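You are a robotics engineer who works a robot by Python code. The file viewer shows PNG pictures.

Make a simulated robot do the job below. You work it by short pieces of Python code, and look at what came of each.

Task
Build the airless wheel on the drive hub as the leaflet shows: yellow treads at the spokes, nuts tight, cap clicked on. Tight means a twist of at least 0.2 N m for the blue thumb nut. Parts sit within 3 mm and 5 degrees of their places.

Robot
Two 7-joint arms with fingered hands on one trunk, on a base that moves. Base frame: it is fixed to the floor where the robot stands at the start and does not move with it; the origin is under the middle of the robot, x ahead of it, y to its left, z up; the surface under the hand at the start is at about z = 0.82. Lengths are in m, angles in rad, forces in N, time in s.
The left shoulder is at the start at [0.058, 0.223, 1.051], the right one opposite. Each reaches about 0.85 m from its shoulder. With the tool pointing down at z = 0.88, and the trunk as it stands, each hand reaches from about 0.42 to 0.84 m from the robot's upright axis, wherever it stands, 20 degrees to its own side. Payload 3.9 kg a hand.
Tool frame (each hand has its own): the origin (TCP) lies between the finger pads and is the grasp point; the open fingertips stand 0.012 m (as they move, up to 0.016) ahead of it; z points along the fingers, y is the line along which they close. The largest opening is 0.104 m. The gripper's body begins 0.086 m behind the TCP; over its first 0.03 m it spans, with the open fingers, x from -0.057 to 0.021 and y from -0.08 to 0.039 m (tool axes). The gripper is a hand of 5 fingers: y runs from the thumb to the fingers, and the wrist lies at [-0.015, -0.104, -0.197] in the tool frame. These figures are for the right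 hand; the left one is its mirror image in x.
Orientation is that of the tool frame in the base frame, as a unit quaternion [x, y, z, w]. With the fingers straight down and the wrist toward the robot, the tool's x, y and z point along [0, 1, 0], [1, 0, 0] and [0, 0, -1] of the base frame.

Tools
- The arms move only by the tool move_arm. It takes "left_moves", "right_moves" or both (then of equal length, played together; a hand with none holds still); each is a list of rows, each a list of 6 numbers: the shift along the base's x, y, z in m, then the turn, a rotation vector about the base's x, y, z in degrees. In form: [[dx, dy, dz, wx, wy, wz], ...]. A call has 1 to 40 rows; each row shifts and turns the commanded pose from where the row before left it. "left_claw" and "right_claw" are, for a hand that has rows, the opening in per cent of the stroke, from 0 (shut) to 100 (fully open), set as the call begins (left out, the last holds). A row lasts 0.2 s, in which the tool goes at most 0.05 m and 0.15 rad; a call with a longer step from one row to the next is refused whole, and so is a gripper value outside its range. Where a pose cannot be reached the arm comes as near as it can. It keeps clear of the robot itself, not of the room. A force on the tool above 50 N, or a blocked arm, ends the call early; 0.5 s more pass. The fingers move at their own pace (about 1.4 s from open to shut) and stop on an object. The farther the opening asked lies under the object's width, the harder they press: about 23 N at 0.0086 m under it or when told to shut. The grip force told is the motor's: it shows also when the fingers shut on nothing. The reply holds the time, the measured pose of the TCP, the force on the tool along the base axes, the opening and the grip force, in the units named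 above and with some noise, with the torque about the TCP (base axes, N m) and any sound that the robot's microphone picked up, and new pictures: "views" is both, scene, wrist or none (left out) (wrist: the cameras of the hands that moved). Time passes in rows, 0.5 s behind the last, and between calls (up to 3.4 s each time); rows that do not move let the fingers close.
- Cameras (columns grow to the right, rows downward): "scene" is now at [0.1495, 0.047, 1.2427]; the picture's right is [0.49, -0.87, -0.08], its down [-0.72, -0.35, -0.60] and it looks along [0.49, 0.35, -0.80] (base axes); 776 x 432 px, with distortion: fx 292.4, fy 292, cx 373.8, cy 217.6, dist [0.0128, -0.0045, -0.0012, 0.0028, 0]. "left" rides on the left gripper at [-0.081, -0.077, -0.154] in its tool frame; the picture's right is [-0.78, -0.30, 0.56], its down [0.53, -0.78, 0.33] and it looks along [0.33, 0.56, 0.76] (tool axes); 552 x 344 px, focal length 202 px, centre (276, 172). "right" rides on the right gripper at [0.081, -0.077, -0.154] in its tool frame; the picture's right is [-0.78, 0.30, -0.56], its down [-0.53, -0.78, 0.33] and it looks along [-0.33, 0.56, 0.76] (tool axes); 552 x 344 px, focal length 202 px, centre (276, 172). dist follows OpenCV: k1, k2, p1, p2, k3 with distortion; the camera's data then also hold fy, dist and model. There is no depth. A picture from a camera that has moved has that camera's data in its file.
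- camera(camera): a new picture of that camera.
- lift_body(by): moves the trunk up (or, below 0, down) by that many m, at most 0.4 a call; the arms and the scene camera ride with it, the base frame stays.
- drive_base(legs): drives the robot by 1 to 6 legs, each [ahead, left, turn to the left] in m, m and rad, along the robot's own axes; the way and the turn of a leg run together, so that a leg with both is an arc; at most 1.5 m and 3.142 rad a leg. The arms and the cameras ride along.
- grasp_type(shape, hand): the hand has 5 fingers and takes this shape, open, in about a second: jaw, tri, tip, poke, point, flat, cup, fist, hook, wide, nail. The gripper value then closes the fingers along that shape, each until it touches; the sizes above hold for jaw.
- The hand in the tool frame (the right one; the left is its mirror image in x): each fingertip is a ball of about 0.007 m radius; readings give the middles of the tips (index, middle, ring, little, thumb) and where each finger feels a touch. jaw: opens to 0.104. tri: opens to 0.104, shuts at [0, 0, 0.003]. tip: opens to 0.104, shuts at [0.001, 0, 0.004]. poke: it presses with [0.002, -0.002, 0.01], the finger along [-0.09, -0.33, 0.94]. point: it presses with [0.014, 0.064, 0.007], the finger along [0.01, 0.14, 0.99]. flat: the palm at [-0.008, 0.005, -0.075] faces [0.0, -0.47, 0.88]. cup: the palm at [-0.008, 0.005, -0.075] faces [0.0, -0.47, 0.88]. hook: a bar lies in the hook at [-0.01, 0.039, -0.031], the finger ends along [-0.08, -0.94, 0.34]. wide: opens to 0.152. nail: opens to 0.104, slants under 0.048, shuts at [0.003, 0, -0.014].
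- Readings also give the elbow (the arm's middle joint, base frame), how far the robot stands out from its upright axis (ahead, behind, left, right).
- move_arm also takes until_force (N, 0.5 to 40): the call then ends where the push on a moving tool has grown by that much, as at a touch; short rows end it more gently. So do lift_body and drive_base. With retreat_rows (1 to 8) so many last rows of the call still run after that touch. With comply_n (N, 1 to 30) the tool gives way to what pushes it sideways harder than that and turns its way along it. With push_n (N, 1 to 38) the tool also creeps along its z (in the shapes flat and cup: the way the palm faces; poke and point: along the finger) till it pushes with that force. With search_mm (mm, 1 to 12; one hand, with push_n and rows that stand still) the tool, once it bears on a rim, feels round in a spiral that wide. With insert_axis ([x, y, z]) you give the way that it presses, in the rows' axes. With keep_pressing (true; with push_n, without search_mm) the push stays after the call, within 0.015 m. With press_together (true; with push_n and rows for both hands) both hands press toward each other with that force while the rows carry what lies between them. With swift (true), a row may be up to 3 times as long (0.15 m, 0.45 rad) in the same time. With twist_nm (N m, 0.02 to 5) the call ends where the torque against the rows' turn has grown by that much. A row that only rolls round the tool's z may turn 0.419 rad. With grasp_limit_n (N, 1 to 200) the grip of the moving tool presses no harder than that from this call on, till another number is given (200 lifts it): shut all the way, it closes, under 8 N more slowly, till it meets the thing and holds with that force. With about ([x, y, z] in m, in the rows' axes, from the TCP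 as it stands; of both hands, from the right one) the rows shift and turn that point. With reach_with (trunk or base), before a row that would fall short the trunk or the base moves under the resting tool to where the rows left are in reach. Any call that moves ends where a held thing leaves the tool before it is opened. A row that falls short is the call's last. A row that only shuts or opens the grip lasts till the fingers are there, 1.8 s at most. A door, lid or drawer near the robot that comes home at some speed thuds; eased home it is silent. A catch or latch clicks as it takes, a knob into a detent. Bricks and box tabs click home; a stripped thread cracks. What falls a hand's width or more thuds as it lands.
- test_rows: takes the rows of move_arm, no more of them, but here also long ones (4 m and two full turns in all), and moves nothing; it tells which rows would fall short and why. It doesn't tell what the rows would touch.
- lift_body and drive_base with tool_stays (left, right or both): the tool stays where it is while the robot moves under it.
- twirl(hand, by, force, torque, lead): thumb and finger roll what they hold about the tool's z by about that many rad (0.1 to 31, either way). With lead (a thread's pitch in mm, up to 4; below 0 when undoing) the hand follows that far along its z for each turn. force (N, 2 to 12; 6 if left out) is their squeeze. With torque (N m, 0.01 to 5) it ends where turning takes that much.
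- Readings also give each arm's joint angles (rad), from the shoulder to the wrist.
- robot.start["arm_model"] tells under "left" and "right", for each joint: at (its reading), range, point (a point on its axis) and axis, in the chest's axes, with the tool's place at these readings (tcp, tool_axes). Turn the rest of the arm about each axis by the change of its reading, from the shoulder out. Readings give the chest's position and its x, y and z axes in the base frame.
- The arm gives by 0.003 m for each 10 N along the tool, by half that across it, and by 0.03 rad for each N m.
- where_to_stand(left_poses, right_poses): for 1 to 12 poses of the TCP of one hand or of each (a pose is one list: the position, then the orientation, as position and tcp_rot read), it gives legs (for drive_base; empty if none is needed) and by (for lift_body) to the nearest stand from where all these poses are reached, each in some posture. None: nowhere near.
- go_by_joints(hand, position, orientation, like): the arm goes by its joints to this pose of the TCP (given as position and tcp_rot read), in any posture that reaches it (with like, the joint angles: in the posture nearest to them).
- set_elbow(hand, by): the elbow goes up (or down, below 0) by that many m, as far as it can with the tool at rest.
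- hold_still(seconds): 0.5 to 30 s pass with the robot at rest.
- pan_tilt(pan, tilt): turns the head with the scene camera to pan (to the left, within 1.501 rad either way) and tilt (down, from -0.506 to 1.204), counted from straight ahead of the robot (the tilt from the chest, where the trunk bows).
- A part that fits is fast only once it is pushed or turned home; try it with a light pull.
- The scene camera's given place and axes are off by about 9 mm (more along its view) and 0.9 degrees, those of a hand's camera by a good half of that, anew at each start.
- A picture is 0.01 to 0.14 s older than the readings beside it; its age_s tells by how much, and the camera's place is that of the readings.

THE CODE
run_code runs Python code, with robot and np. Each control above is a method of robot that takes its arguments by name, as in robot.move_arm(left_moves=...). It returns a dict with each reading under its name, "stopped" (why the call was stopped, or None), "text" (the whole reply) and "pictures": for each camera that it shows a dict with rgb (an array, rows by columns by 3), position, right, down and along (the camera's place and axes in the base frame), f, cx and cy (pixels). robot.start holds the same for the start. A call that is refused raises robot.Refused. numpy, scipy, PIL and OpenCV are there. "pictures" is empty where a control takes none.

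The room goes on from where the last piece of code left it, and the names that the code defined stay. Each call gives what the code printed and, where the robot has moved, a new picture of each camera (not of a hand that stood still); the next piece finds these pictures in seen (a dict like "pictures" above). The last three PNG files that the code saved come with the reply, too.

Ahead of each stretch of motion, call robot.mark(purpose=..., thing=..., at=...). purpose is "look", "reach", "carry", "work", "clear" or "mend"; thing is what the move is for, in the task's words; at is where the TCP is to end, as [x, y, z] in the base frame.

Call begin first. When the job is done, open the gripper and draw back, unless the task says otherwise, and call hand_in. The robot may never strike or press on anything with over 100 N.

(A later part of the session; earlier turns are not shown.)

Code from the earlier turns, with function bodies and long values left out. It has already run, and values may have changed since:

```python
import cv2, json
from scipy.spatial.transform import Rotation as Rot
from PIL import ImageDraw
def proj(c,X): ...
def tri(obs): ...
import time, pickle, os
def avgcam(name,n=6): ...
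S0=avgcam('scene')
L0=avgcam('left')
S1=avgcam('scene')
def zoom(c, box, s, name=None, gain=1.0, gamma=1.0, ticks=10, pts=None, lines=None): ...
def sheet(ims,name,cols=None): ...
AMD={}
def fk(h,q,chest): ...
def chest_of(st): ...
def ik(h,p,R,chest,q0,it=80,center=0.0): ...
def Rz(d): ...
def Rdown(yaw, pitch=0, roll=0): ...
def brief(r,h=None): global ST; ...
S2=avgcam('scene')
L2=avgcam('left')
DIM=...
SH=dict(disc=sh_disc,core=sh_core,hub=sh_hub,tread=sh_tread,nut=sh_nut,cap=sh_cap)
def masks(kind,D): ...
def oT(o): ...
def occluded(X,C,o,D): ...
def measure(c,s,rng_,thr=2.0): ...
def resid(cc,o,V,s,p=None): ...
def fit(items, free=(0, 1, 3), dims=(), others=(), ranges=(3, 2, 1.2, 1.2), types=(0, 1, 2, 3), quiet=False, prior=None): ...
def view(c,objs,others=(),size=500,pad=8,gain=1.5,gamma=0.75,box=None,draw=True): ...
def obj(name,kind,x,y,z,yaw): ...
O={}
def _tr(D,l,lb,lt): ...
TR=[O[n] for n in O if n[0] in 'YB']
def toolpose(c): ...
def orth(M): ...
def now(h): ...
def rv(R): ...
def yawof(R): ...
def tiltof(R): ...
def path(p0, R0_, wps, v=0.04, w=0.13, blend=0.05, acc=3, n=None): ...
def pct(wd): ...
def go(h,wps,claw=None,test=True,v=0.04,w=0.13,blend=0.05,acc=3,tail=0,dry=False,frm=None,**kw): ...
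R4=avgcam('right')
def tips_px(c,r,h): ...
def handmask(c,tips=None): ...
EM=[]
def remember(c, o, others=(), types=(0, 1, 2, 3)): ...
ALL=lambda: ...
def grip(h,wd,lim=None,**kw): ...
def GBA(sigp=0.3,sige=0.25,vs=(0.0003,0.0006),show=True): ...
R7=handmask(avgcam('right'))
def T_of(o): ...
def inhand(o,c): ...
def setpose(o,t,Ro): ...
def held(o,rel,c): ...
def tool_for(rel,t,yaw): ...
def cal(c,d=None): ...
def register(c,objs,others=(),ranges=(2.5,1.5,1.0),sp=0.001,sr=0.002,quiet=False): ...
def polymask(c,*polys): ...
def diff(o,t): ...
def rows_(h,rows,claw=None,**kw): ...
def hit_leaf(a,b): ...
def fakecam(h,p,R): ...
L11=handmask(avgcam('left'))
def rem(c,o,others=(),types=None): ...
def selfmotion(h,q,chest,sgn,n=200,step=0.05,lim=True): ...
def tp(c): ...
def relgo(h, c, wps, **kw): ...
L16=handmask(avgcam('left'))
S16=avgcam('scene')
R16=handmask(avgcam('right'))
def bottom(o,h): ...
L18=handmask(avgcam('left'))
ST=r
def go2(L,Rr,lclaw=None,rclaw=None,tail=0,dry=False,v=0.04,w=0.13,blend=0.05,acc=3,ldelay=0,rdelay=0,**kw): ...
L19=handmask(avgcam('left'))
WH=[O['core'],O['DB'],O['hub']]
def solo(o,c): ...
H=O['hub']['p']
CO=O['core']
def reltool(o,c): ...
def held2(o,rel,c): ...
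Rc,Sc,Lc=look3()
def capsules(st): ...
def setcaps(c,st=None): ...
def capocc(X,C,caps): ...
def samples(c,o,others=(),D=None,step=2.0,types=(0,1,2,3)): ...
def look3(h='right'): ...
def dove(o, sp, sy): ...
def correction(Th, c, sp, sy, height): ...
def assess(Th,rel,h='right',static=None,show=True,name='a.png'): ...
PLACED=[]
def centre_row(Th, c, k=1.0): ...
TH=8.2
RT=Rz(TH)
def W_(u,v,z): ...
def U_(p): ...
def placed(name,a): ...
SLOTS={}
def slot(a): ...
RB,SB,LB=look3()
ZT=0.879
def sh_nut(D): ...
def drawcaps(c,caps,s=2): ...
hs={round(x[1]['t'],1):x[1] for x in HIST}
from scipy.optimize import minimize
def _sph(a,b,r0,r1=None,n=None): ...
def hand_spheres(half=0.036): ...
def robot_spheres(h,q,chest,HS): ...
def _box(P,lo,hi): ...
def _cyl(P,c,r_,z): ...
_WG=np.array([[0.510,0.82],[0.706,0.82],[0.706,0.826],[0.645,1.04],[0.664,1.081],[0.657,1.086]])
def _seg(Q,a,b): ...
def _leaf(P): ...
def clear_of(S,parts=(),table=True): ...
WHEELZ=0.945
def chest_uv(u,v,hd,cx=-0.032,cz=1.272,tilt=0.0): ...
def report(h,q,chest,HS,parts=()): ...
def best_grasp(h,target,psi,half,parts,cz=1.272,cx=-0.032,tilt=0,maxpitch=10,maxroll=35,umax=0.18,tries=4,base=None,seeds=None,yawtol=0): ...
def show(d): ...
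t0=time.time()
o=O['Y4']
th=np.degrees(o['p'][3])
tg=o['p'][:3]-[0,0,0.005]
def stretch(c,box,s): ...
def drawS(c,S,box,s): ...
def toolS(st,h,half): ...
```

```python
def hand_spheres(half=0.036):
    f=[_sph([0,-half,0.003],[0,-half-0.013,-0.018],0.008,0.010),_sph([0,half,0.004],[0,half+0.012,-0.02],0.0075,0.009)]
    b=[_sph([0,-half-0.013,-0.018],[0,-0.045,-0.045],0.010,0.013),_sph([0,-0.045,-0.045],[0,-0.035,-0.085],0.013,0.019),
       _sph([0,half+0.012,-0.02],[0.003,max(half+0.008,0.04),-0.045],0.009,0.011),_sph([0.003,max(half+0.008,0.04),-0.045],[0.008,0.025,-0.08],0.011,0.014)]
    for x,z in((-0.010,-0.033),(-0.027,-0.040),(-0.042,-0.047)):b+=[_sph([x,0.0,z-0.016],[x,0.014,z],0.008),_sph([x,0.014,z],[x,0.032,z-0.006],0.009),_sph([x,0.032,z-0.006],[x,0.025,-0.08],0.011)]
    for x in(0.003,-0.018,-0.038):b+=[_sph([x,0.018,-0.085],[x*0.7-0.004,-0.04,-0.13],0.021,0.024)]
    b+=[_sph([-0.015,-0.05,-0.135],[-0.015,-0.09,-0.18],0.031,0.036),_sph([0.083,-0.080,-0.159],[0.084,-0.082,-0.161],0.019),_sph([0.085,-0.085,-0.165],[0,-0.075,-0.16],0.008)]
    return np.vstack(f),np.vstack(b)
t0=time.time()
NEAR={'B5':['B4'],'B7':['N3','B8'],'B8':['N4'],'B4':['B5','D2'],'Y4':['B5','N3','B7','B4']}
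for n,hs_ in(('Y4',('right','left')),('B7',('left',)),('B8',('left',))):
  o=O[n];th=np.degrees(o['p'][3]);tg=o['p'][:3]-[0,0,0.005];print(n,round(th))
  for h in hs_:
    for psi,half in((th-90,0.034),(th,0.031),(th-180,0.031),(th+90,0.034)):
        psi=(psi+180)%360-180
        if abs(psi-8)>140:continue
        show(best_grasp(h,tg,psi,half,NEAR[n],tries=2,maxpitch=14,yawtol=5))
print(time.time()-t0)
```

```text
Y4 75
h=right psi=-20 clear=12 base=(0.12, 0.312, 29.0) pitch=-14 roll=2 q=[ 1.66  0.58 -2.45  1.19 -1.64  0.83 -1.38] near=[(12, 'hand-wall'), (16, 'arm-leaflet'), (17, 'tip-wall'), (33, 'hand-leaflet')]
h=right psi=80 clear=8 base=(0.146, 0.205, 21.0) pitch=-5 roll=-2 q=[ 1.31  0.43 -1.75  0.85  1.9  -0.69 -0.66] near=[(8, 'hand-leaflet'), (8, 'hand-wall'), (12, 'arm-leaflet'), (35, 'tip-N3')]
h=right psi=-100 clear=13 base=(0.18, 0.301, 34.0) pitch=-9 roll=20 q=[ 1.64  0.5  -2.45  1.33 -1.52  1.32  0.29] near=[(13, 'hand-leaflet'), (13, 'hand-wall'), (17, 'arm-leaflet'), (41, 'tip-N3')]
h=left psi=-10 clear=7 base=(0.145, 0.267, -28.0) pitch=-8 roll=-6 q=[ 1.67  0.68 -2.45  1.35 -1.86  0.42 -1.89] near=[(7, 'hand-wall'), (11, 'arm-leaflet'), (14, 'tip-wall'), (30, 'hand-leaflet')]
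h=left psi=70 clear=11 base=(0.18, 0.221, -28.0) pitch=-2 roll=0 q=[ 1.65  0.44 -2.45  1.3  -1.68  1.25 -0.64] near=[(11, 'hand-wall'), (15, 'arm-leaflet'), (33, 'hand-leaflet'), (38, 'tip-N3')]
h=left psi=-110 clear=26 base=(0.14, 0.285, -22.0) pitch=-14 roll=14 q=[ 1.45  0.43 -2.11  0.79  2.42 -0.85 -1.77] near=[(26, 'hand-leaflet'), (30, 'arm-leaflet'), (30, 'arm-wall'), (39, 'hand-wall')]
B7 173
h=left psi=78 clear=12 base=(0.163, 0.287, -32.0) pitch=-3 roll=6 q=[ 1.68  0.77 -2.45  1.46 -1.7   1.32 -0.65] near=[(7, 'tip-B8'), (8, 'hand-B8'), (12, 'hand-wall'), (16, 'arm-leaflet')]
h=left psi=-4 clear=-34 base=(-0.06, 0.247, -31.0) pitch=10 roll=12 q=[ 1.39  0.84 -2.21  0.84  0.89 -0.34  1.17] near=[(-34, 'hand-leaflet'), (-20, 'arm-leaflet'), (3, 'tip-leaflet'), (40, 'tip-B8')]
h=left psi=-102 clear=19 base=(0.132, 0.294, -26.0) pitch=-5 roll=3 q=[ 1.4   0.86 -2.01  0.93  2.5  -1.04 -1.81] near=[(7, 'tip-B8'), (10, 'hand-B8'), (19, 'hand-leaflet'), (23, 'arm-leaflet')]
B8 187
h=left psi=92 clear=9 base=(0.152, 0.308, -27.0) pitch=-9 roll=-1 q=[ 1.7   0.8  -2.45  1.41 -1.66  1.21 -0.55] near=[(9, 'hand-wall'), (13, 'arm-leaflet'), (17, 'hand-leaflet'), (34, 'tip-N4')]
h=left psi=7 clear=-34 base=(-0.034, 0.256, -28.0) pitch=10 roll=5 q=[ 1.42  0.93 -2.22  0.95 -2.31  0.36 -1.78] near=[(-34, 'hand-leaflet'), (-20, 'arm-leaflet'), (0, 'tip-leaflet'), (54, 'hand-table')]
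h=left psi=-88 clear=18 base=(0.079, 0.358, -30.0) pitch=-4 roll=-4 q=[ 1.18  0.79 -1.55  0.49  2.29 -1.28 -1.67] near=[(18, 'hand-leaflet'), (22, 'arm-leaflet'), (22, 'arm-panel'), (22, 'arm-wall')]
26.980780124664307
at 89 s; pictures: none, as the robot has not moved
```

```python
def track(h,q,chest,T,wts=None,center=0.0,sub=2):
    m=AMD[h];q=np.array(q,float);lo=m['rng'][:,0]+0.02;hi=m['rng'][:,1]-0.02;Q=[q.copy()];E=[0];Wt=np.ones(7) if wts is None else np.array(wts)
    for (pa,Ra),(pb,Rb) in zip(T[:-1],T[1:]):
        for k in range(1,sub+1):
            p=pa+(pb-pa)*k/sub;R=Rot.from_rotvec(rv(Rb@Ra.T)*k/sub).as_matrix()@Ra
            for it in range(3):
                P_,R_,pts,axs=fk(h,q,chest);e=np.r_[p-P_,0.25*cv2.Rodrigues(R@R_.T)[0].ravel()]
                J=np.vstack([np.cross(axs,P_-pts).T,0.25*axs.T]);w=Wt.copy()
                for _ in range(2):
                    Ji=(w[:,None]*J.T)@np.linalg.inv((J*w)@J.T+2e-5*np.eye(6));dq=Ji@e
                    if center and it==0:
                        g=-((2*q-lo-hi)/(hi-lo))**3*center*(w>0);dq=dq+g-Ji@(J@g)
                    w=Wt*~(((q+dq<lo)&(dq<0))|((q+dq>hi)&(dq>0)))
                q=np.clip(q+dq*min(1,0.4/max(1e-9,np.abs(dq).max())),lo,hi)
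        P_,R_,_,_=fk(h,q,chest);Q.append(q.copy());E.append(np.linalg.norm(np.r_[p-P_,0.25*rv(R@R_.T)]))
    return np.array(Q),np.array(E)
def stpose(st,h): return np.array(st[h+'_position']),Rot.from_quat(st[h+'_tcp_rot']).as_matrix()
for h,a,b in(('right',19.1,24.4),('right',27.8,34.0),('right',34.0,69.4),('right',70.6,75.7),('right',81.5,86.2),('left',43.5,48.0),('left',56.2,69.4),('left',51.0,56.2)):
    sa,sb=hs[a],hs[b];_,T=path(*stpose(sa,h),[stpose(sb,h)])
    print(h,a,'real',np.array(sb[h+'_joint angles']))
    for cen in(0,0.02):
        Q,E=track(h,sa[h+'_joint angles'],chest_of(sa),T,center=cen);print('     ',cen,np.round(Q[-1],2),np.round((fk(h,Q[-1],chest_of(sa))[2][3]-sb[h+'_elbow'])*1000))
```

```text
right 19.1 real [ 1.785  0.258 -1.754  1.894 -2.105  1.421 -1.464]
      0 [ 1.73  0.26 -1.69  1.88 -2.14  1.47 -1.5 ] [  3.   2. -18.]
      0.02 [ 1.73  0.26 -1.69  1.88 -2.14  1.47 -1.5 ] [  3.   2. -17.]
right 27.8 real [ 1.908  1.222 -1.765  2.224 -1.974  1.175 -2.152]
      0 [ 1.96  1.21 -1.84  2.22 -1.98  1.15 -2.14] [-2.  2. 10.]
      0.02 [ 1.94  1.22 -1.82  2.22 -1.98  1.15 -2.14] [-1.  1.  8.]
right 34.0 real [ 1.698  0.749 -1.819  2.149 -2.286  1.248 -1.672]
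      0 [ 1.7   0.74 -1.82  2.14 -2.28  1.25 -1.66] [3. 0. 1.]
      0.02 [ 1.68  0.74 -1.8   2.14 -2.29  1.27 -1.67] [ 2. -1. -3.]
right 70.6 real [ 1.822  0.265 -1.679  1.972 -1.986  1.082 -2.065]
      0 [ 1.79  0.26 -1.67  1.97 -2.01  1.1  -2.07] [ 3.  3. -4.]
      0.02 [ 1.79  0.26 -1.67  1.97 -2.01  1.1  -2.07] [ 3.  3. -5.]
right 81.5 real [ 1.885  0.246 -1.461  0.869 -1.637  1.152 -2.377]
      0 [ 1.9   0.24 -1.5   0.86 -1.61  1.13 -2.38] [-1.  2.  4.]
      0.02 [ 1.9   0.24 -1.5   0.86 -1.6   1.13 -2.38] [-1.  2.  4.]
left 43.5 real [ 1.66   0.4   -1.457  2.     0.99  -1.751  1.627]
      0 [ 1.53  0.38 -1.33  2.    0.89 -1.84  1.55] [  2.  -6. -34.]
      0.02 [ 1.54  0.38 -1.34  2.    0.9  -1.84  1.55] [  2.  -6. -33.]
left 56.2 real [ 1.491  1.386 -1.328  1.901  1.913 -1.124 -0.56 ]
      0 [ 1.64  1.4  -1.49  1.9   1.95 -1.1  -0.58] [-1. -3.  5.]
      0.02 [ 1.6   1.4  -1.45  1.9   1.94 -1.11 -0.58] [-1. -3.  3.]
left 51.0 real [ 1.517  0.414 -1.585  2.023  0.777 -1.662  1.705]
      0 [ 1.51  0.42 -1.59  2.03  0.77 -1.66  1.71] [-0. -4.  3.]
      0.02 [ 1.51  0.42 -1.59  2.03  0.77 -1.66  1.71] [ 0. -4.  4.]
at 89 s; pictures: none, as the robot has not moved
```

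```python
def _poly(P,o):
    t,R=oT(o);x=(P-t)@R;g=SH[o['kind']](DIM)[0][0][0];z0=SH[o['kind']](DIM)[0][1]
    near=np.linalg.norm(x,axis=1)<0.2;out=np.linalg.norm(x,axis=1)-0.1
    if near.any():
        y_=x[near];d=np.min([_seg(y_[:,:2],g[i],g[(i+1)%len(g)]) for i in range(len(g))],0)
        ins=np.array([cv2.pointPolygonTest((g*1000).astype(np.float32),(float(a*1000),float(b*1000)),False)>0 for a,b in y_[:,:2]]);d=np.where(ins,-d,d)
        dd=np.c_[d,np.maximum(y_[:,2],z0-y_[:,2])];out[near]=np.linalg.norm(np.maximum(dd,0),axis=1)+np.minimum(dd.max(1),0)
    return out
def loose(skip=()): return [n for n,o in O.items() if o['kind'] in('tread','ytread','nut','cap','disc') and n not in('D1','DB')+tuple(skip) and not any(o is x for x in PLACED) and not o.get('done')]
def clear2(S,skip=(),wheel=True):
    d=clear_of(S,(),True)
    if not wheel:d.pop('wheel')
    for n in loose(skip):
        o=O[n]
        if np.linalg.norm(S[:,:3]-o['p'][:3],axis=1).min()<0.2:
            d[n]=(_poly(S[:,:3],o) if 'tread' in o['kind'] else _cyl(S[:,:3]@RT,U_(o['p'][:3]),{'nut':0.014,'cap':0.017,'disc':0.092}[o['kind']],o['p'][2]))-S[:,3]
    return d
def check(h,T,q=None,chest=None,half=0.036,skip=(),load=None,wheel=True,top=5,quiet=False):
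    q=ST[h+'_joint angles'] if q is None else q;chest=chest or chest_of(ST);Q,E=track(h,q,chest,T,center=0.02);HS=hand_spheres(half);best={}
    for i,qq in enumerate(Q):
        p,R,f,b,a=robot_spheres(h,qq,chest,HS);G=[('tip',f),('hand',b),('arm',a)]
        if load is not None:G.append(('load',np.c_[load[:,:3]@R.T+p,load[:,3]]))
        for nm,S in G:
            for k,v in clear2(S,skip,wheel).items():
                if nm=='load' and k=='table':continue
                key=nm+'-'+k
                if key not in best or v.min()<best[key][0]:best[key]=(v.min(),i)
    out=sorted((round(v*1000),k,i) for k,(v,i) in best.items())
    m=AMD[h]['rng'];mg=np.minimum(Q-m[:,0],m[:,1]-Q).min(0)
    if not quiet:print(' check',h,out[:top],'ikerr %.1f'%(E.max()*1000),'q_end',np.round(Q[-1],2),'margin',np.round(mg.min(),2),'j',mg.argmin()+1)
    return out,Q,E
def tread_load(rel):
    S=np.vstack([_sph([x,y_,-0.008],[x,y_,-0.052],0.008,n=5) for x,y_ in((0,0.015),(0,-0.015),(0.011,0),(-0.009,0.004),(-0.009,-0.004))]);return np.c_[S[:,:3]@rel[1].T+rel[0],S[:,3]]
obj('N1','nut',0.3492,-0.0690,0.834,0);obj('N2','nut',0.2778,0.6252,0.834,0);obj('K','cap',0.462,0.157,0.834,0)
fit([(O['N1'],[S0,S2,R16,L0,SB]),(O['N2'],[S2,L19,L11,LB,SB])],(0,1,3),ranges=(2,1.5,1));fit([(O['K'],[S0,S2,R4,R7,L16,SB])],(0,1),ranges=(4,2,1.2))
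fit([(O['N1'],[S0,S2,R16,L0,SB]),(O['N2'],[S2,L19,L11,LB,SB])],(0,1,2,3),['nR','nr','nH'],ranges=(1.5,1,1));fit([(O['K'],[S0,S2,R4,R7,L16,SB])],(0,1,2),['kR','kH'],ranges=(2,1.2,1))
fit([(O['Y3'],[R4,R7,L16,L18,S0,SB])],(0,1,3),ranges=(3,2,1.2),others=TR)
sheet([view(c,[O[n]],TR,size=300) for n,c in(('Y3',R4),('Y3',L18),('Y3',S0),('Y3',SB),('N1',L0),('N2',LB),('N2',L11),('K',R7))],'a.png',4)
y=O['Y3']['p'];psi=np.degrees(y[3])-90;p,R=now('right')
W3=[(W_(0.68,0.07,1.13),Rdown(12,0,8)),([y[0],y[1]-0.01,1.0],Rdown(psi)),([y[0],y[1],0.915],Rdown(psi))]
_,T=path(p,R,W3+[([y[0],y[1],0.875],Rdown(psi))],v=0.02);check('right',T,skip=['Y3'],half=0.036);
```

```text
N1 [ 0.3498 -0.0692  0.834 ] [6.49 0.   0.  ] res [(63, 0.26), (75, 0.2), (68, 0.31), (58, 0.26), (73, 0.2)]
N2 [0.2791 0.6273 0.834 ] [4.49 0.   0.  ] res [(64, 0.22), (75, 0.5), (21, 0.25), (43, 0.43), (70, 0.22)]
K [0.462  0.1548 0.834 ] [0. 0. 0.] res [(50, 0.39), (51, 0.19), (72, 0.34), (110, 0.38), (50, 0.43), (51, 0.24)]
N1 [ 0.3486 -0.0679  0.8367] [6.57 0.   0.  ] res [(66, 0.14), (68, 0.08), (68, 0.14), (54, 0.14), (71, 0.11)]
N2 [0.2788 0.6269 0.8348] [5.36 0.   0.  ] res [(68, 0.09), (62, 0.39), (25, 0.2), (43, 0.39), (71, 0.1)]
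{'nR': np.float64(13.16), 'nr': np.float64(11.36), 'nH': np.float64(11.41)}
K [0.4626 0.1546 0.8329] [0. 0. 0.] res [(51, 0.14), (51, 0.07), (109, 0.25), (146, 0.14), (51, 0.14), (52, 0.09)]
{'kR': np.float64(16.71), 'kH': np.float64(15.68)}
Y3 [0.6242 0.1797 0.879 ] [105.98   0.     0.  ] res [(118, 0.42), (109, 0.35), (102, 0.39), (113, 0.34), (79, 0.37), (66, 0.57)]
 check right [(9, 'hand-B3', 21), (9, 'tip-B3', 21), (20, 'hand-leaflet', 21), (22, 'hand-B4', 21), (22, 'tip-B4', 21)] ikerr 0.0 q_end [ 1.59  0.54 -1.77  1.52 -2.17  0.97 -2.05] margin 0.62 j 7
at 89 s; pictures: a.png
```

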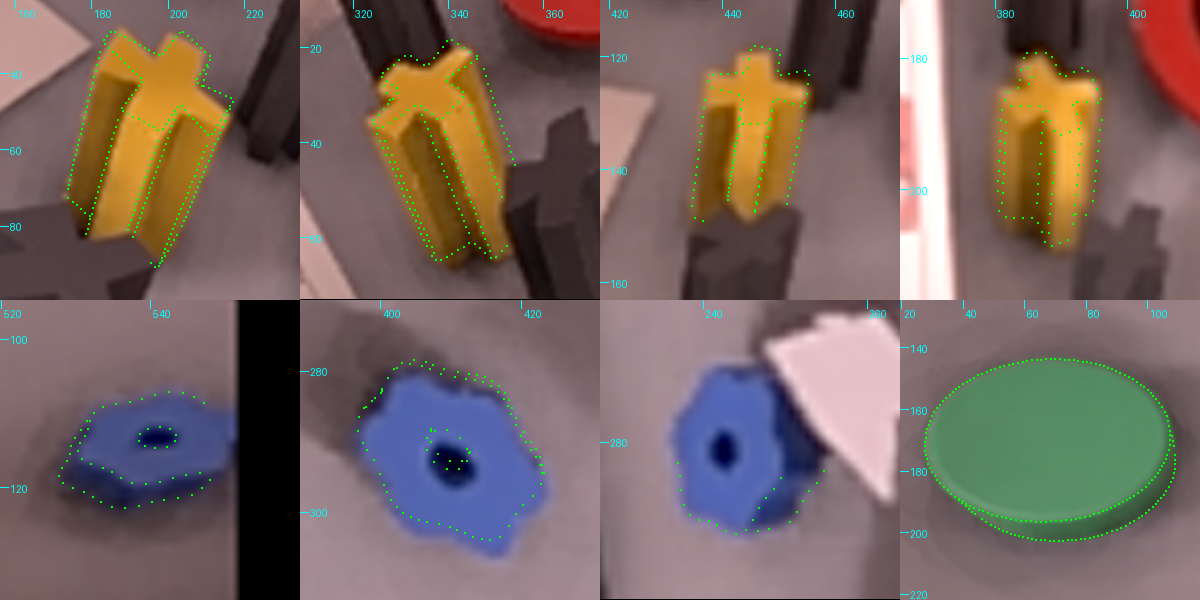

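```python
def score(o,cs):
    v=[]
    for c in cs:
        s=measure(c,samples(c,o,[t for t in TR if t['name']!=o['name']],types=(0,1,2)),2.0);v.append(np.minimum(np.abs(s['off']),1.5)[s['g']>0.2])
    return np.concatenate(v).mean()
ims=[]
for n,cs in dict(Y3=[R4,R7,L16,L18,S0,SB],B3=[R4,R7,L16,S0],B4=[R4,R7,L16,S0,SB],B5=[RB,S0,R16,L16],Y4=[RB],B7=[RB],B8=[RB]).items():
    res=[]
    for da in(0,180):
        t=dict(O[n]);t['p']=O[n]['p'].copy();t['p'][3]+=np.radians(da);fit([(t,cs)],(0,1,3),ranges=(3,2,1.5,1.2,1),others=[x for x in TR if x['name']!=n],quiet=True);res.append((score(t,cs),t))
    print(n,[(round(a,2),np.round(t['p'][:2],4),round((np.degrees(t['p'][3])+180)%360-180,1)) for a,t in res])
    O[n]['p']=min(res,key=lambda a:a[0])[1]['p'].copy();O[n]['p'][3]=(O[n]['p'][3]+np.pi)%(2*np.pi)-np.pi
    ims.append(view(cs[0],[O[n]],TR,size=380,gain=3 if n[0]=='B' else 1.5))
sheet(ims,'a.png',4)
```

```text
Y3 [(np.float64(0.67), array([0.6245, 0.1797]), np.float64(105.9)), (np.float64(0.48), array([0.6219, 0.1808]), np.float64(-70.3))]
B3 [(np.float64(0.62), array([0.5491, 0.1541]), np.float64(-108.8)), (np.float64(0.68), array([0.5479, 0.1539]), np.float64(69.7))]
B4 [(np.float64(0.44), array([0.7152, 0.1829]), np.float64(115.7)), (np.float64(0.67), array([0.7148, 0.1835]), np.float64(-63.3))]
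B5 [(np.float64(0.44), array([0.7565, 0.2643]), np.float64(170.0)), (np.float64(0.44), array([0.7555, 0.2664]), np.float64(-15.4))]
Y4 [(np.float64(0.21), array([0.7339, 0.3787]), np.float64(75.2)), (np.float64(0.52), array([0.7324, 0.3799]), np.float64(-104.1))]
B7 [(np.float64(0.3), array([0.6802, 0.53  ]), np.float64(173.4)), (np.float64(0.47), array([0.6838, 0.5289]), np.float64(-17.2))]
B8 [(np.float64(0.37), array([0.6677, 0.6012]), np.float64(-173.4)), (np.float64(0.64), array([0.6659, 0.6041]), np.float64(10.6))]
at 89 s; pictures: a.png
```

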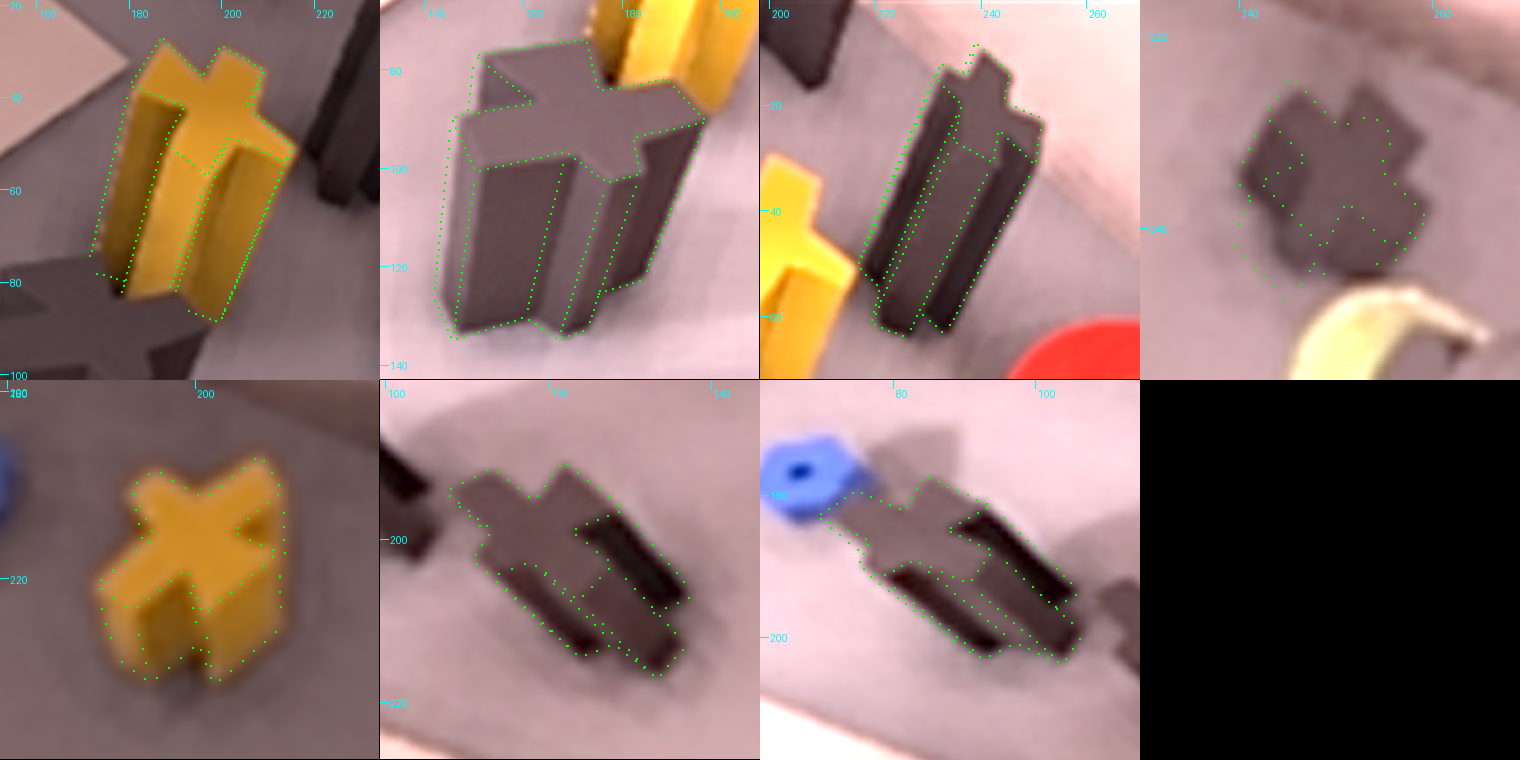

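```python
O['B5']['p'][:4]=[0.7565,0.2643,ZT,np.radians(170)]
EM[:]=[e for e in EM if e[1] is not O['Y3']]
for c in(S0,R4,L16):rem(c,O['Y3'],TR)
for n in('B3','B4'):O[n]['p'][2]=ZT
def statics(c,skip=()):
    out=[]
    for o in [O['core'],O['DB'],O['hub']]+[O[n] for n in loose(skip) if O[n]['kind']!='nut']+PLACED:
        u=proj(cal(c),o['p'][:3]);dep=(o['p'][:3]-c['position'])@c['along']
        if dep>0.03 and -120<u[0]<c['rgb'].shape[1]+120 and -120<u[1]<c['rgb'].shape[0]+120:out.append(o)
    return out
def aim(h,name,show=True,gain=None,ranges=(4,2.5,1.5,1)):
    # the part's pose as this hand's camera sees it now (no registration needed: only the relative pose counts)
    c=setcaps(avgcam(h,4));t=dict(O[name]);t['p']=O[name]['p'].copy();oth=[O[n] for n in loose([name]) if np.linalg.norm(O[n]['p'][:3]-t['p'][:3])<0.13]
    fit([(t,[c])],(0,1,2,3),ranges=ranges,others=oth,prior=[.004,.004,.0004,.1,1,1]);print('  seen minus map',diff(t,O[name]['p'])[:2],'in tool',np.round(reltool(t,c)[0]*1000,1))
    if show:sheet([view(c,[t],oth,size=600,pad=25,gain=gain or (3.5 if name[0]=='B' else 1.8))],'a.png')
    return t,c
y=O['Y3']['p'];psi=np.degrees(y[3])+90
robot.mark(purpose='reach',thing='yellow tread',at=[y[0],y[1],0.875])
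W3=[(W_(0.68,0.07,1.13),Rdown(12,0,8)),([y[0],y[1]-0.01,1.0],Rdown(psi)),([y[0],y[1],0.915],Rdown(psi))]
r=go('right',W3,tail=2)
t,c=aim('right','Y3')
```

```text
t 91.4 stopped None base [0.0149, 0.2051, 0.143] chest [0.0033, 0.2044, 1.1562]
right p [0.6225, 0.18, 0.9149] F [0.3, -0.1, 0.0] M [0.02, 0.0, 0.0] w 0.057 gf 0.1 q [1.625, 0.569, -1.7, 1.538, -2.079, 1.007, -2.192]
   left_mean force : [-0.02, -0.1, -0.09]
   right_mean force : [0.33, 0.52, -0.08]
   right joints allow a turn about the tool's z of : [2.094, -0.349]
  at [0.6218 0.1807 0.9148] err mm [-0.1 -0.  -0.2] rot err [ 0.1   0.26 -0.22] rows 13
Y3 [0.6202 0.182  0.879 ] [-69.49   0.     0.  ] res [(155, 0.16)]
  seen minus map (array([-1.7,  1.2, -0. ]), np.float64(0.78)) in tool [ 1.6 -1.  35.8]
at 91 s; pictures: scene, right, a.png
```

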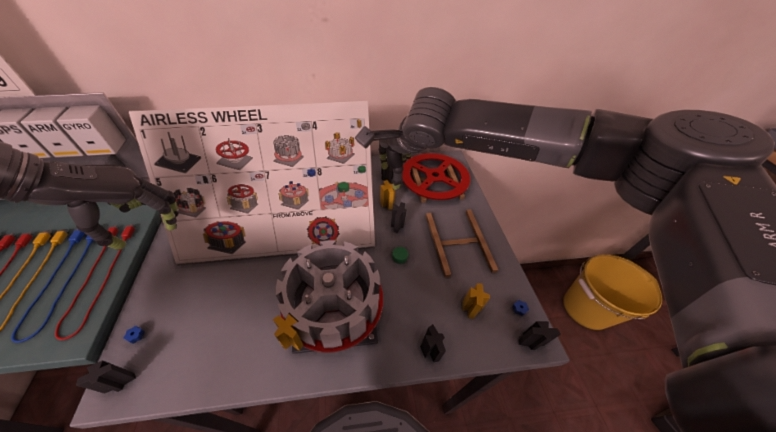

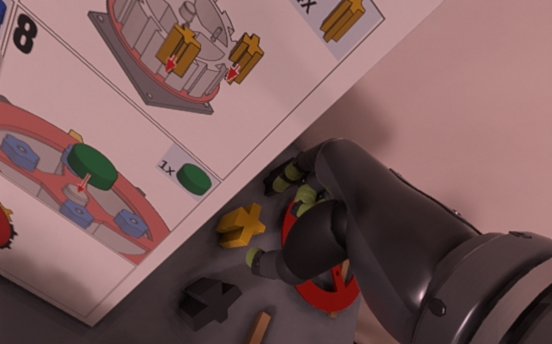

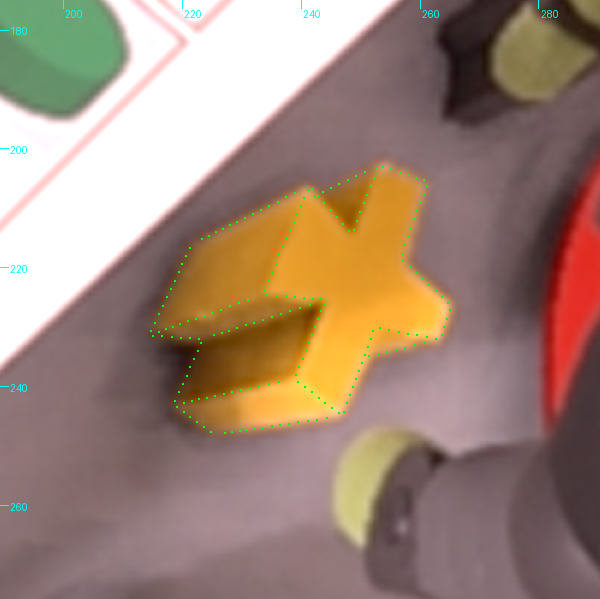

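```python
def descend(h,t,c,dpsi,depth=0.004,pitch=0,roll=0,**kw):
    R=Rdown(np.degrees(t['p'][3])+dpsi,pitch,roll);R0_=toolpose(c)[1]
    return go(h,[(t['p'][:3]-[0,0,depth],R)],frm=toolpose(c),v=0.02,acc=2,tail=1,**kw)
def take(h,t,wd=0.034,lim=200,show=True):
    c=setcaps(avgcam(h,3));u=dict(t);u['p']=t['p'].copy();fit([(u,[c])],(0,1,2,3),ranges=(3,2,1.2),prior=[.004,.004,.0006,.1,1,1],quiet=True)
    e=reltool(u,c)[0];print('  before closing, part in tool',np.round(e*1000,1))
    if abs(e[0])>0.0032 or abs(e[1])>0.006:raise RuntimeError('not centred')
    r=grip(h,wd,lim=lim);c=setcaps(avgcam(h,4));Th=dict(name='Th',kind=t['kind'],p=u['p'].copy())
    fit([(Th,[c])],(0,1,2,3,4,5),ranges=(3,2,1.2,1),prior=[.003,.003,.0007,.1,.05,.05]);print('  moved by',diff(Th,u['p']))
    if show:sheet([view(c,[Th],size=600,pad=25,gain=3.5 if t['kind']=='tread' else 1.8)],'a.png')
    return Th,reltool(Th,c)
r=descend('right',t,c,90)
Th,relT=take('right',t)
sp,sy=slot(10)
def hover_pose(rel,height=0.004): return tool_for(rel,[sp[0],sp[1],CO['p'][2]+height+DIM['tH']],sy)
pt,Rt=hover_pose(relT);p,R=now('right')
W=[(p+[-0.005,-0.01,0.085],R),(pt+[0.03,-0.03,0.035],Rdown(yawof(Rt)-5)),(pt+[0,0,0.015],Rt),(pt,Rt)]
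_,T=path(p,R,W+[(pt-[0,0,0.062],Rt)],v=0.02);check('right',T,skip=['Y3'],half=0.028,load=tread_load(relT),wheel=False)
go('right',W+[(pt-[0,0,0.062],Rt)],dry=True);
```

```text
t 92.5 stopped None base [0.0149, 0.2051, 0.143] chest [0.0028, 0.205, 1.1547]
right p [0.6201, 0.1819, 0.8774] F [0.0, 0.0, 0.2] M [0.0, 0.03, 0.01] w 0.057 gf 0.0 q [1.583, 0.559, -1.756, 1.527, -2.143, 0.932, -2.154]
   right joints allow a turn about the tool's z of : [2.094, -0.349]
  at [0.6202 0.1824 0.8752] err mm [0.  0.4 0.2] rot err [-0.05 -0.18  0.07] rows 4
  before closing, part in tool [-0.8  0.7 -3.2]
t 93.9 stopped None base [0.0149, 0.2051, 0.143] chest [0.0028, 0.2049, 1.1547]
right p [0.6198, 0.1818, 0.8769] F [-0.4, 0.2, 0.3] M [0.0, 0.02, -0.03] w 0.0366 gf 14.5 q [1.581, 0.559, -1.756, 1.527, -2.145, 0.932, -2.152]
   left_mean force : [-0.04, 0.02, 0.34]
   right_mean force : [0.05, 0.3, 0.01]
   right_touch : [[-0.0013, 0.0205, 0.0038], None, None, None, [-0.0014, -0.0216, 0.0032]]
   right joints allow a turn about the tool's z of : [2.094, -0.349]
[[-0.0008  0.0253  0.0039]
 [-0.0073 -0.0046 -0.0525]
 [ 0.0004 -0.0273  0.0031]]
Th [0.6208 0.1814 0.8785] [-70.05  -0.31   0.12] res [(151, 0.25)]
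  moved by (array([-0.4, -0.6,  0.2]), np.float64(-0.75), array([-0.31,  0.12]))
 check right [(8, 'hand-leaflet', 9), (8, 'tip-leaflet', 9), (13, 'hand-B3', 0), (13, 'tip-B3', 0), (16, 'load-leaflet', 10)] ikerr 0.0 q_end [ 1.64  0.69 -1.71  2.18 -2.13  0.99 -2.26] margin 0.32 j 4
12 every row is in reach
right fingertips at the last pose, as now bent (base frame): [[0.431, 0.249, 0.919], [0.419, 0.221, 0.975], [0.431, 0.208, 0.982], [0.439, 0.201, 0.988], [0.399, 0.208, 0.919]]
at 94 s; pictures: scene, right, a.png
```

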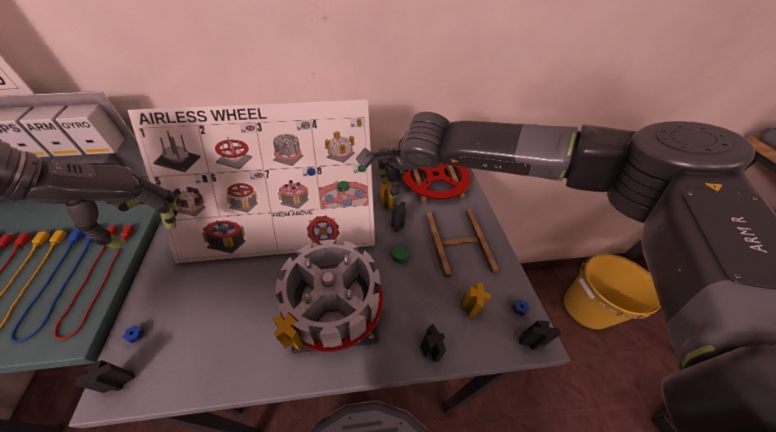

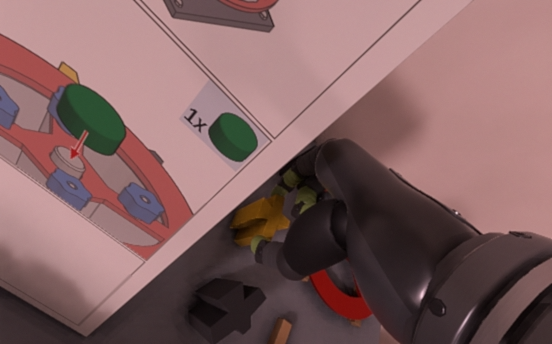

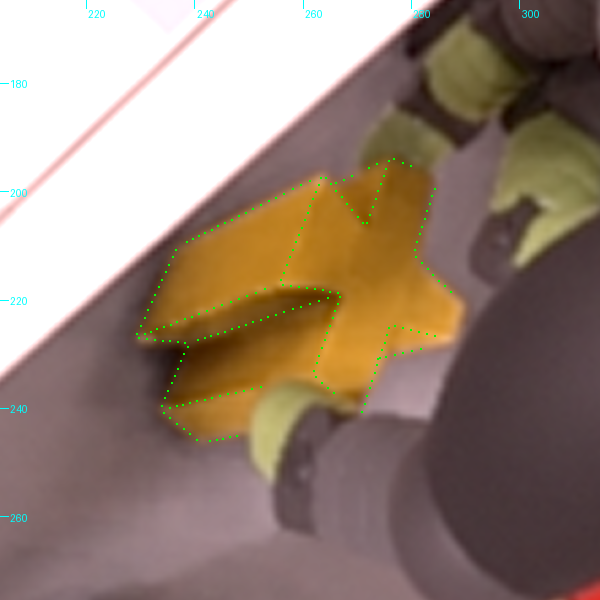

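```python
W=[(W_(0.635,0.075,0.975),R),(W_(0.50,0.08,1.01),Rdown(40)),(pt+[0,0,0.02],Rt),(pt,Rt)]
_,T=path(p,R,W,v=0.015,blend=0.03);out,_,_=check('right',T,skip=['Y3'],half=0.028,load=tread_load(relT),wheel=False)
assert out[0][0]>=10
robot.mark(purpose='carry',thing='yellow tread',at=[sp[0],sp[1],0.92])
r=go('right',W,v=0.03,blend=0.03,tail=2)
Th,cs=assess(Th,relT)
```

```text
check right [(13, 'hand-B3', 0), (13, 'tip-B3', 0), (16, 'hand-leaflet', 1), (26, 'tip-leaflet', 1), (27, 'load-leaflet', 1)] ikerr 0.0 q_end [ 1.77  0.69 -1.63  2.19 -1.93  1.05 -2.31] margin 0.33 j 4
t 97.7 stopped None base [0.0149, 0.2051, 0.143] chest [0.0005, 0.205, 1.1593]
right p [0.4145, 0.2279, 0.9844] F [-0.2, -0.6, -0.6] M [0.0, 0.04, 0.01] w 0.0369 gf 8.1 q [1.745, 0.705, -1.625, 2.18, -1.936, 1.042, -2.33]
   left_mean force : [0.07, 0.02, -0.2]
   right_mean force : [0.3, -0.25, -0.58]
   right_touch : [[-0.0007, 0.0206, 0.004], None, None, None, [-0.001, -0.022, 0.0029]]
   right joints allow a turn about the tool's z of : [5.934, -0.349]
  at [0.4147 0.2279 0.9844] err mm [ 0.9 -1.8  0.7] rot err [ 0.32 -0.11  0.03] rows 17
own (array([ 1.7 , -1.31,  3.86]), array([-0.67,  1.14,  1.09]))
Th [0.4172 0.2272 0.9866] [-36.3    0.18   1.27] res [(163, 0.22), (58, 0.16), (47, 0.31)]
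all ['right', 'scene', 'left'] (array([ 2.02, -0.95,  3.24]), array([-0.62,  1.12,  0.91]))
at 98 s; pictures: scene, right, a.png
```

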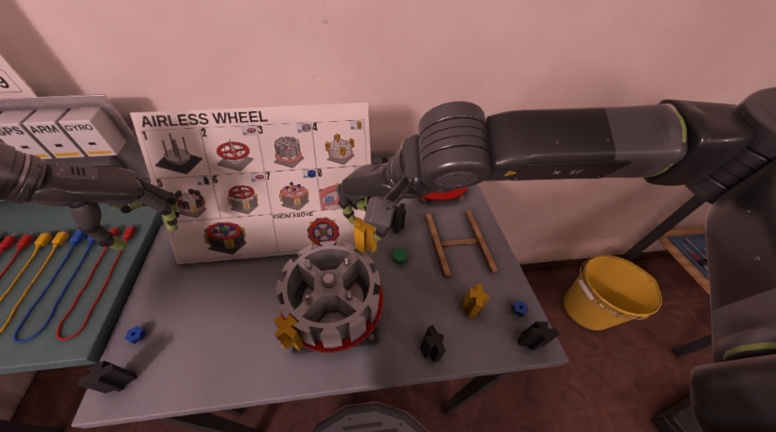

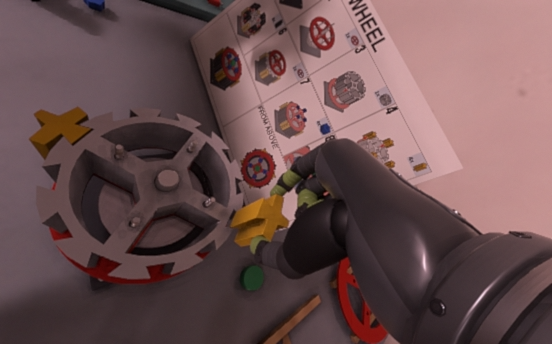

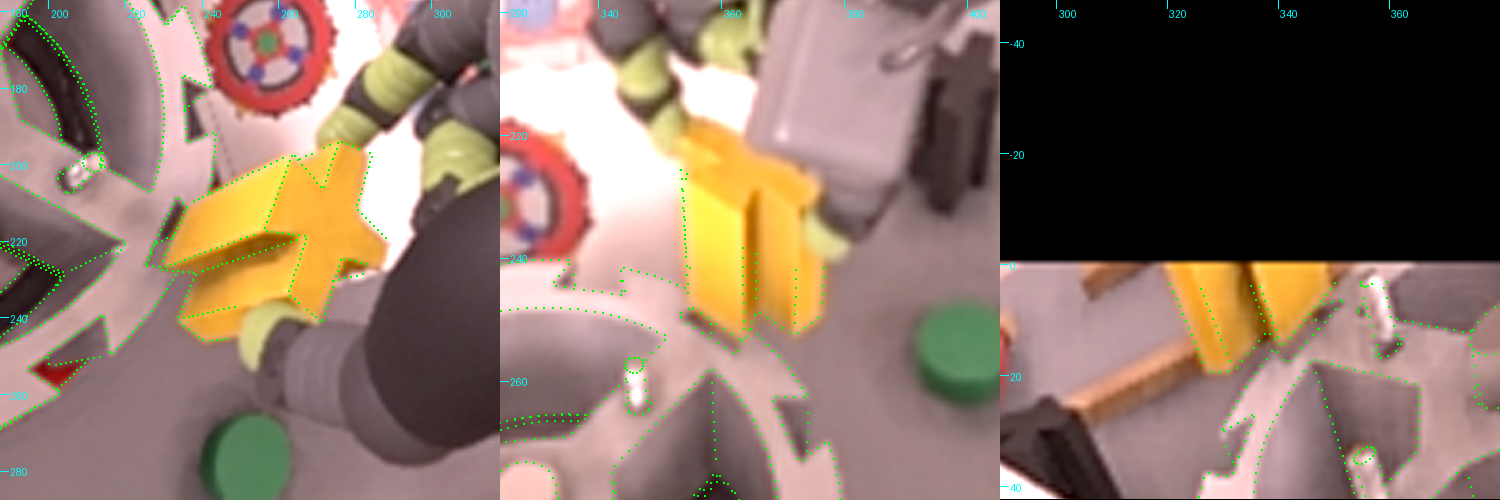

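```python
def enter(h,Th,cs,uf=2.0,show=True):
    row=correction(Th,cs[0],sp,sy,min(0.0022,dove(Th,sp,sy)[0][2]/1000) if dove(Th,sp,sy)[0][2]>1.5 else 0.0018);rel=reltool(Th,cs[0]);print(' row',row)
    r=rows_(h,[row,[0,0,-0.0005,0,0,0]]+[[0,0,-0.001,0,0,0]]*4+[[0,0,-0.002,0,0,0]]*3,until_force=uf)
    return assess(Th,rel,h,show=show)
def slide(h,Th,cs,depth=0.060,uf=4,show=True):
    d=depth+dove(Th,sp,sy)[0][2]/1000;row=centre_row(Th,cs[0],0.6);rel=reltool(Th,cs[0])
    n=int(np.ceil((d-0.006)/0.0049));R_=[np.array([0,0,-(d-0.006)/n,0,0,0]) for i in range(n)]+[[0,0,-0.003,0,0,0]]*2
    R_[0]=R_[0]+row/2;R_[1]=R_[1]+row/2
    r=rows_(h,R_,until_force=uf)
    return assess(Th,rel,h,show=show)
Th,cs=enter('right',Th,cs)
if dove(Th,sp,sy)[0][2]<-5 and ST['stopped'] is None: Th,cs=slide('right',Th,cs)
```

```text
row [-0.0024  0.0021 -0.0009 -0.1855 -1.2641 -0.9077]
t 99.8 stopped None base [0.0149, 0.2051, 0.143] chest [0.0014, 0.2043, 1.1537]
right p [0.4118, 0.2314, 0.974] F [0.0, -0.4, -0.7] M [0.05, 0.01, 0.01] w 0.0369 gf 8.1 q [1.763, 0.688, -1.658, 2.206, -1.991, 1.044, -2.265]
   right_touch : [[-0.0009, 0.0204, 0.0036], None, None, None, [-0.0026, -0.0215, 0.0033]]
   right joints allow a turn about the tool's z of : [5.934, -0.349]
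  at [0.4115 0.2317 0.9713] yaw 52.76 tilt [ 0.45 -1.37]
own (array([-1.39, -0.28, -6.79]), array([-0.1 ,  0.62,  0.77]))
Th [0.4149 0.2298 0.9757] [-36.49   0.1    0.68] res [(143, 0.24), (41, 0.27)]
all ['right', 'left'] (array([-0.84,  0.05, -7.83]), array([-0.33,  0.61,  0.72]))
t 102.8 stopped None base [0.0149, 0.2051, 0.143] chest [0.0009, 0.2044, 1.1538]
right p [0.4129, 0.2302, 0.9218] F [-0.7, 0.7, 3.2] M [0.01, 0.01, 0.07] w 0.0338 gf 3.4 q [1.646, 0.686, -1.719, 2.206, -2.182, 1.005, -2.211]
   right_touch : [[0.0008, 0.0214, 0.0038], None, None, None, [0.0003, -0.0211, 0.0029]]
   right joints allow a turn about the tool's z of : [5.585, -0.349]
  at [0.412  0.2295 0.9213] yaw 52.28 tilt [ 0.43 -1.83]
own (array([ -5.02,  -5.12, -46.6 ]), array([ 1.01, -1.31,  2.23]))
Th [0.4063 0.2285 0.9372] [-34.81  -0.14  -1.12] res [(77, 0.23), (24, 0.14)]
all ['right', 'left'] (array([ -5.33,  -5.59, -46.57]), array([ 0.54, -0.99,  2.4 ]))
at 103 s; pictures: scene, right, a.png
```

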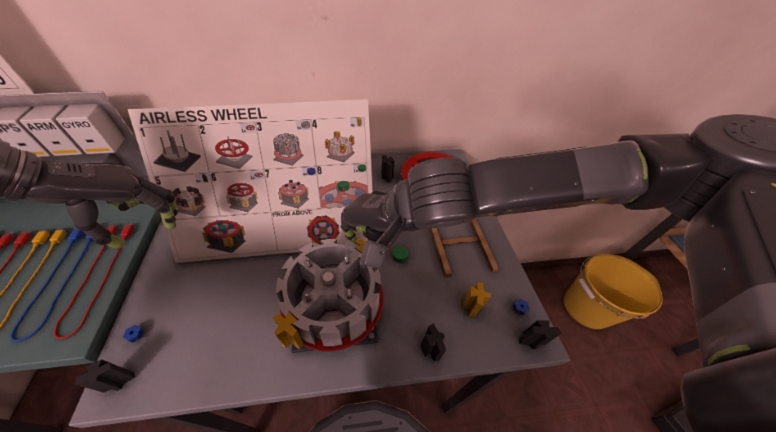

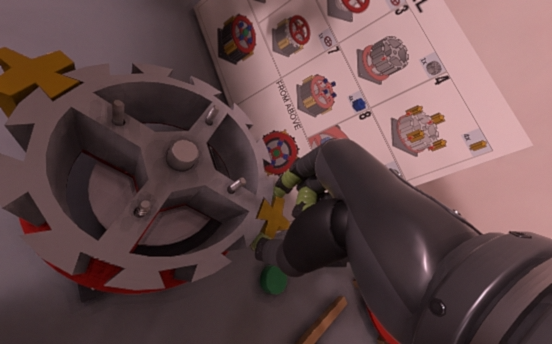

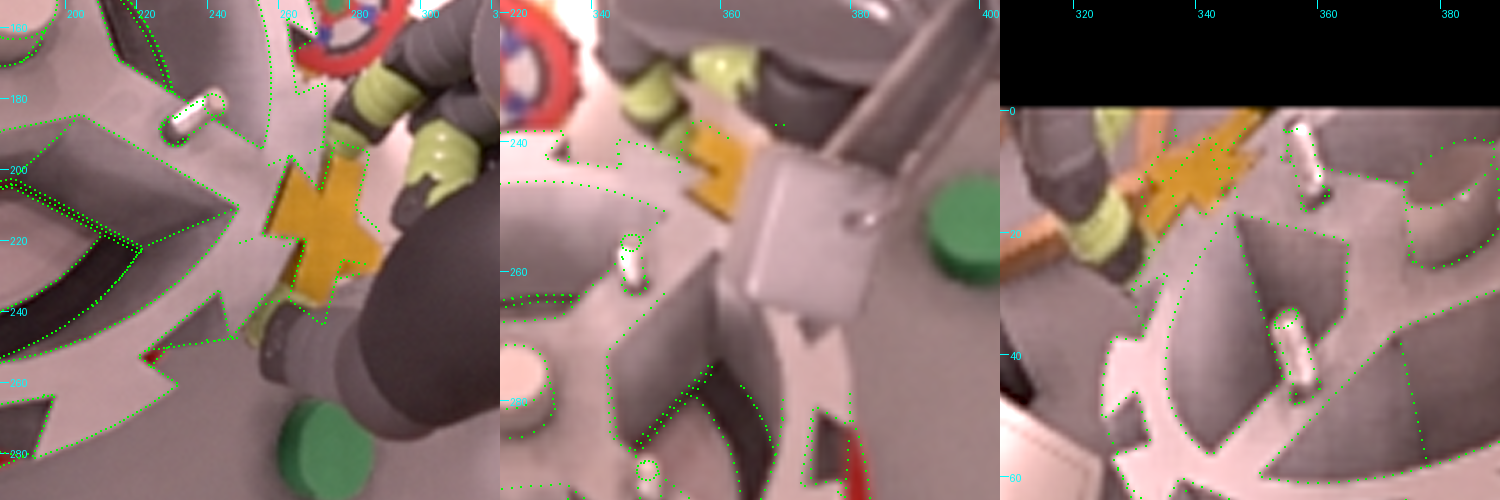

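```python
robot.mark(purpose='clear',thing='yellow tread',at=[0.413,0.23,1.035])
r=grip('right',0.056)
placed('Y3',10)
r=robot.lift_body(by=0.112);brief(r);print(r['chest axes'],r['trunk travel left (down, up)'],r['stands out'])
r=robot.hold_still(seconds=0.5);ST=r
def verify(name,cs,show=True):
    o=O[name];a=[k for k,v in SLOTS.items() if v==name][0];s_,y_=slot(a);st=WH+[x for x in PLACED if x is not o];use=[]
    for c in cs:
        if len(samples(c,O['core'],st)['u'])>60 and len(samples(c,o,st)['u'])>15:register(c,st,[o],quiet=True);use.append(c)
    fit([(o,use)],(0,1,2,3),others=st,ranges=(2,1.2,1),prior=[.001,.001,.003,.03,1,1],quiet=True)
    e=Rz(y_).T@(o['p'][:3]-s_);print(name,'slot',a,'radial, along, top over core (mm)',np.round([e[0]*1000,e[1]*1000,(o['p'][2]-CO['p'][2])*1000],1),'yaw',round((np.degrees(o['p'][3])-y_+180)%360-180,1),[c['name'] for c in use])
    return use
cs=look3();use=verify('Y3',cs);verify('Y1',cs)
sheet([view(c,WH+PLACED,size=520,gain=2) for c in use],'a.png')
```

```text
t 104.7 stopped None base [0.0149, 0.2051, 0.143] chest [0.0013, 0.2043, 1.1537]
right p [0.4128, 0.2298, 0.9191] F [-0.2, -0.4, -1.0] M [0.01, 0.01, -0.02] w 0.0561 gf 0.1 q [1.644, 0.686, -1.721, 2.206, -2.185, 1.007, -2.21]
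   left_mean force : [-0.09, 0.09, -0.03]
   right_mean force : [-0.13, 0.12, 0.25]
   right joints allow a turn about the tool's z of : [5.585, -0.349]
[[ 0.      0.0355  0.0042]
 [-0.0082 -0.0044 -0.0488]
 [ 0.0002 -0.0359  0.0028]]
t 106.6 stopped None base [0.0149, 0.2051, 0.143] chest [-0.0135, 0.203, 1.2668]
left p [0.3844, 0.5773, 1.0999] F [0.1, 0.6, 0.7] M [0.02, -0.01, 0.01] w 0.0559 gf 0.0 q [0.956, 1.267, -0.731, 1.85, 1.785, -1.288, -0.524]
right p [0.4137, 0.23, 1.0331] F [0.5, 0.2, 0.9] M [0.0, -0.01, 0.02] w 0.0567 gf 0.0 q [1.403, 0.684, -1.52, 2.15, -2.185, 1.103, -2.353]
[[0.9903, 0.1392, -0.0018], [-0.1392, 0.9903, -0.0011], [0.0016, 0.0014, 1.0]] [-0.383, 0.008] [0.484, 0.309, 0.606, 0.477]
Y3 slot 10 radial, along, top over core (mm) [ 0.5 -0.4  0.1] yaw -0.4 ['right', 'scene', 'left']
Y1 slot 4 radial, along, top over core (mm) [ 0.9 -0.2 -0.5] yaw 0.2 ['right', 'scene', 'left']
at 107 s; pictures: scene, right, left, a.png
```

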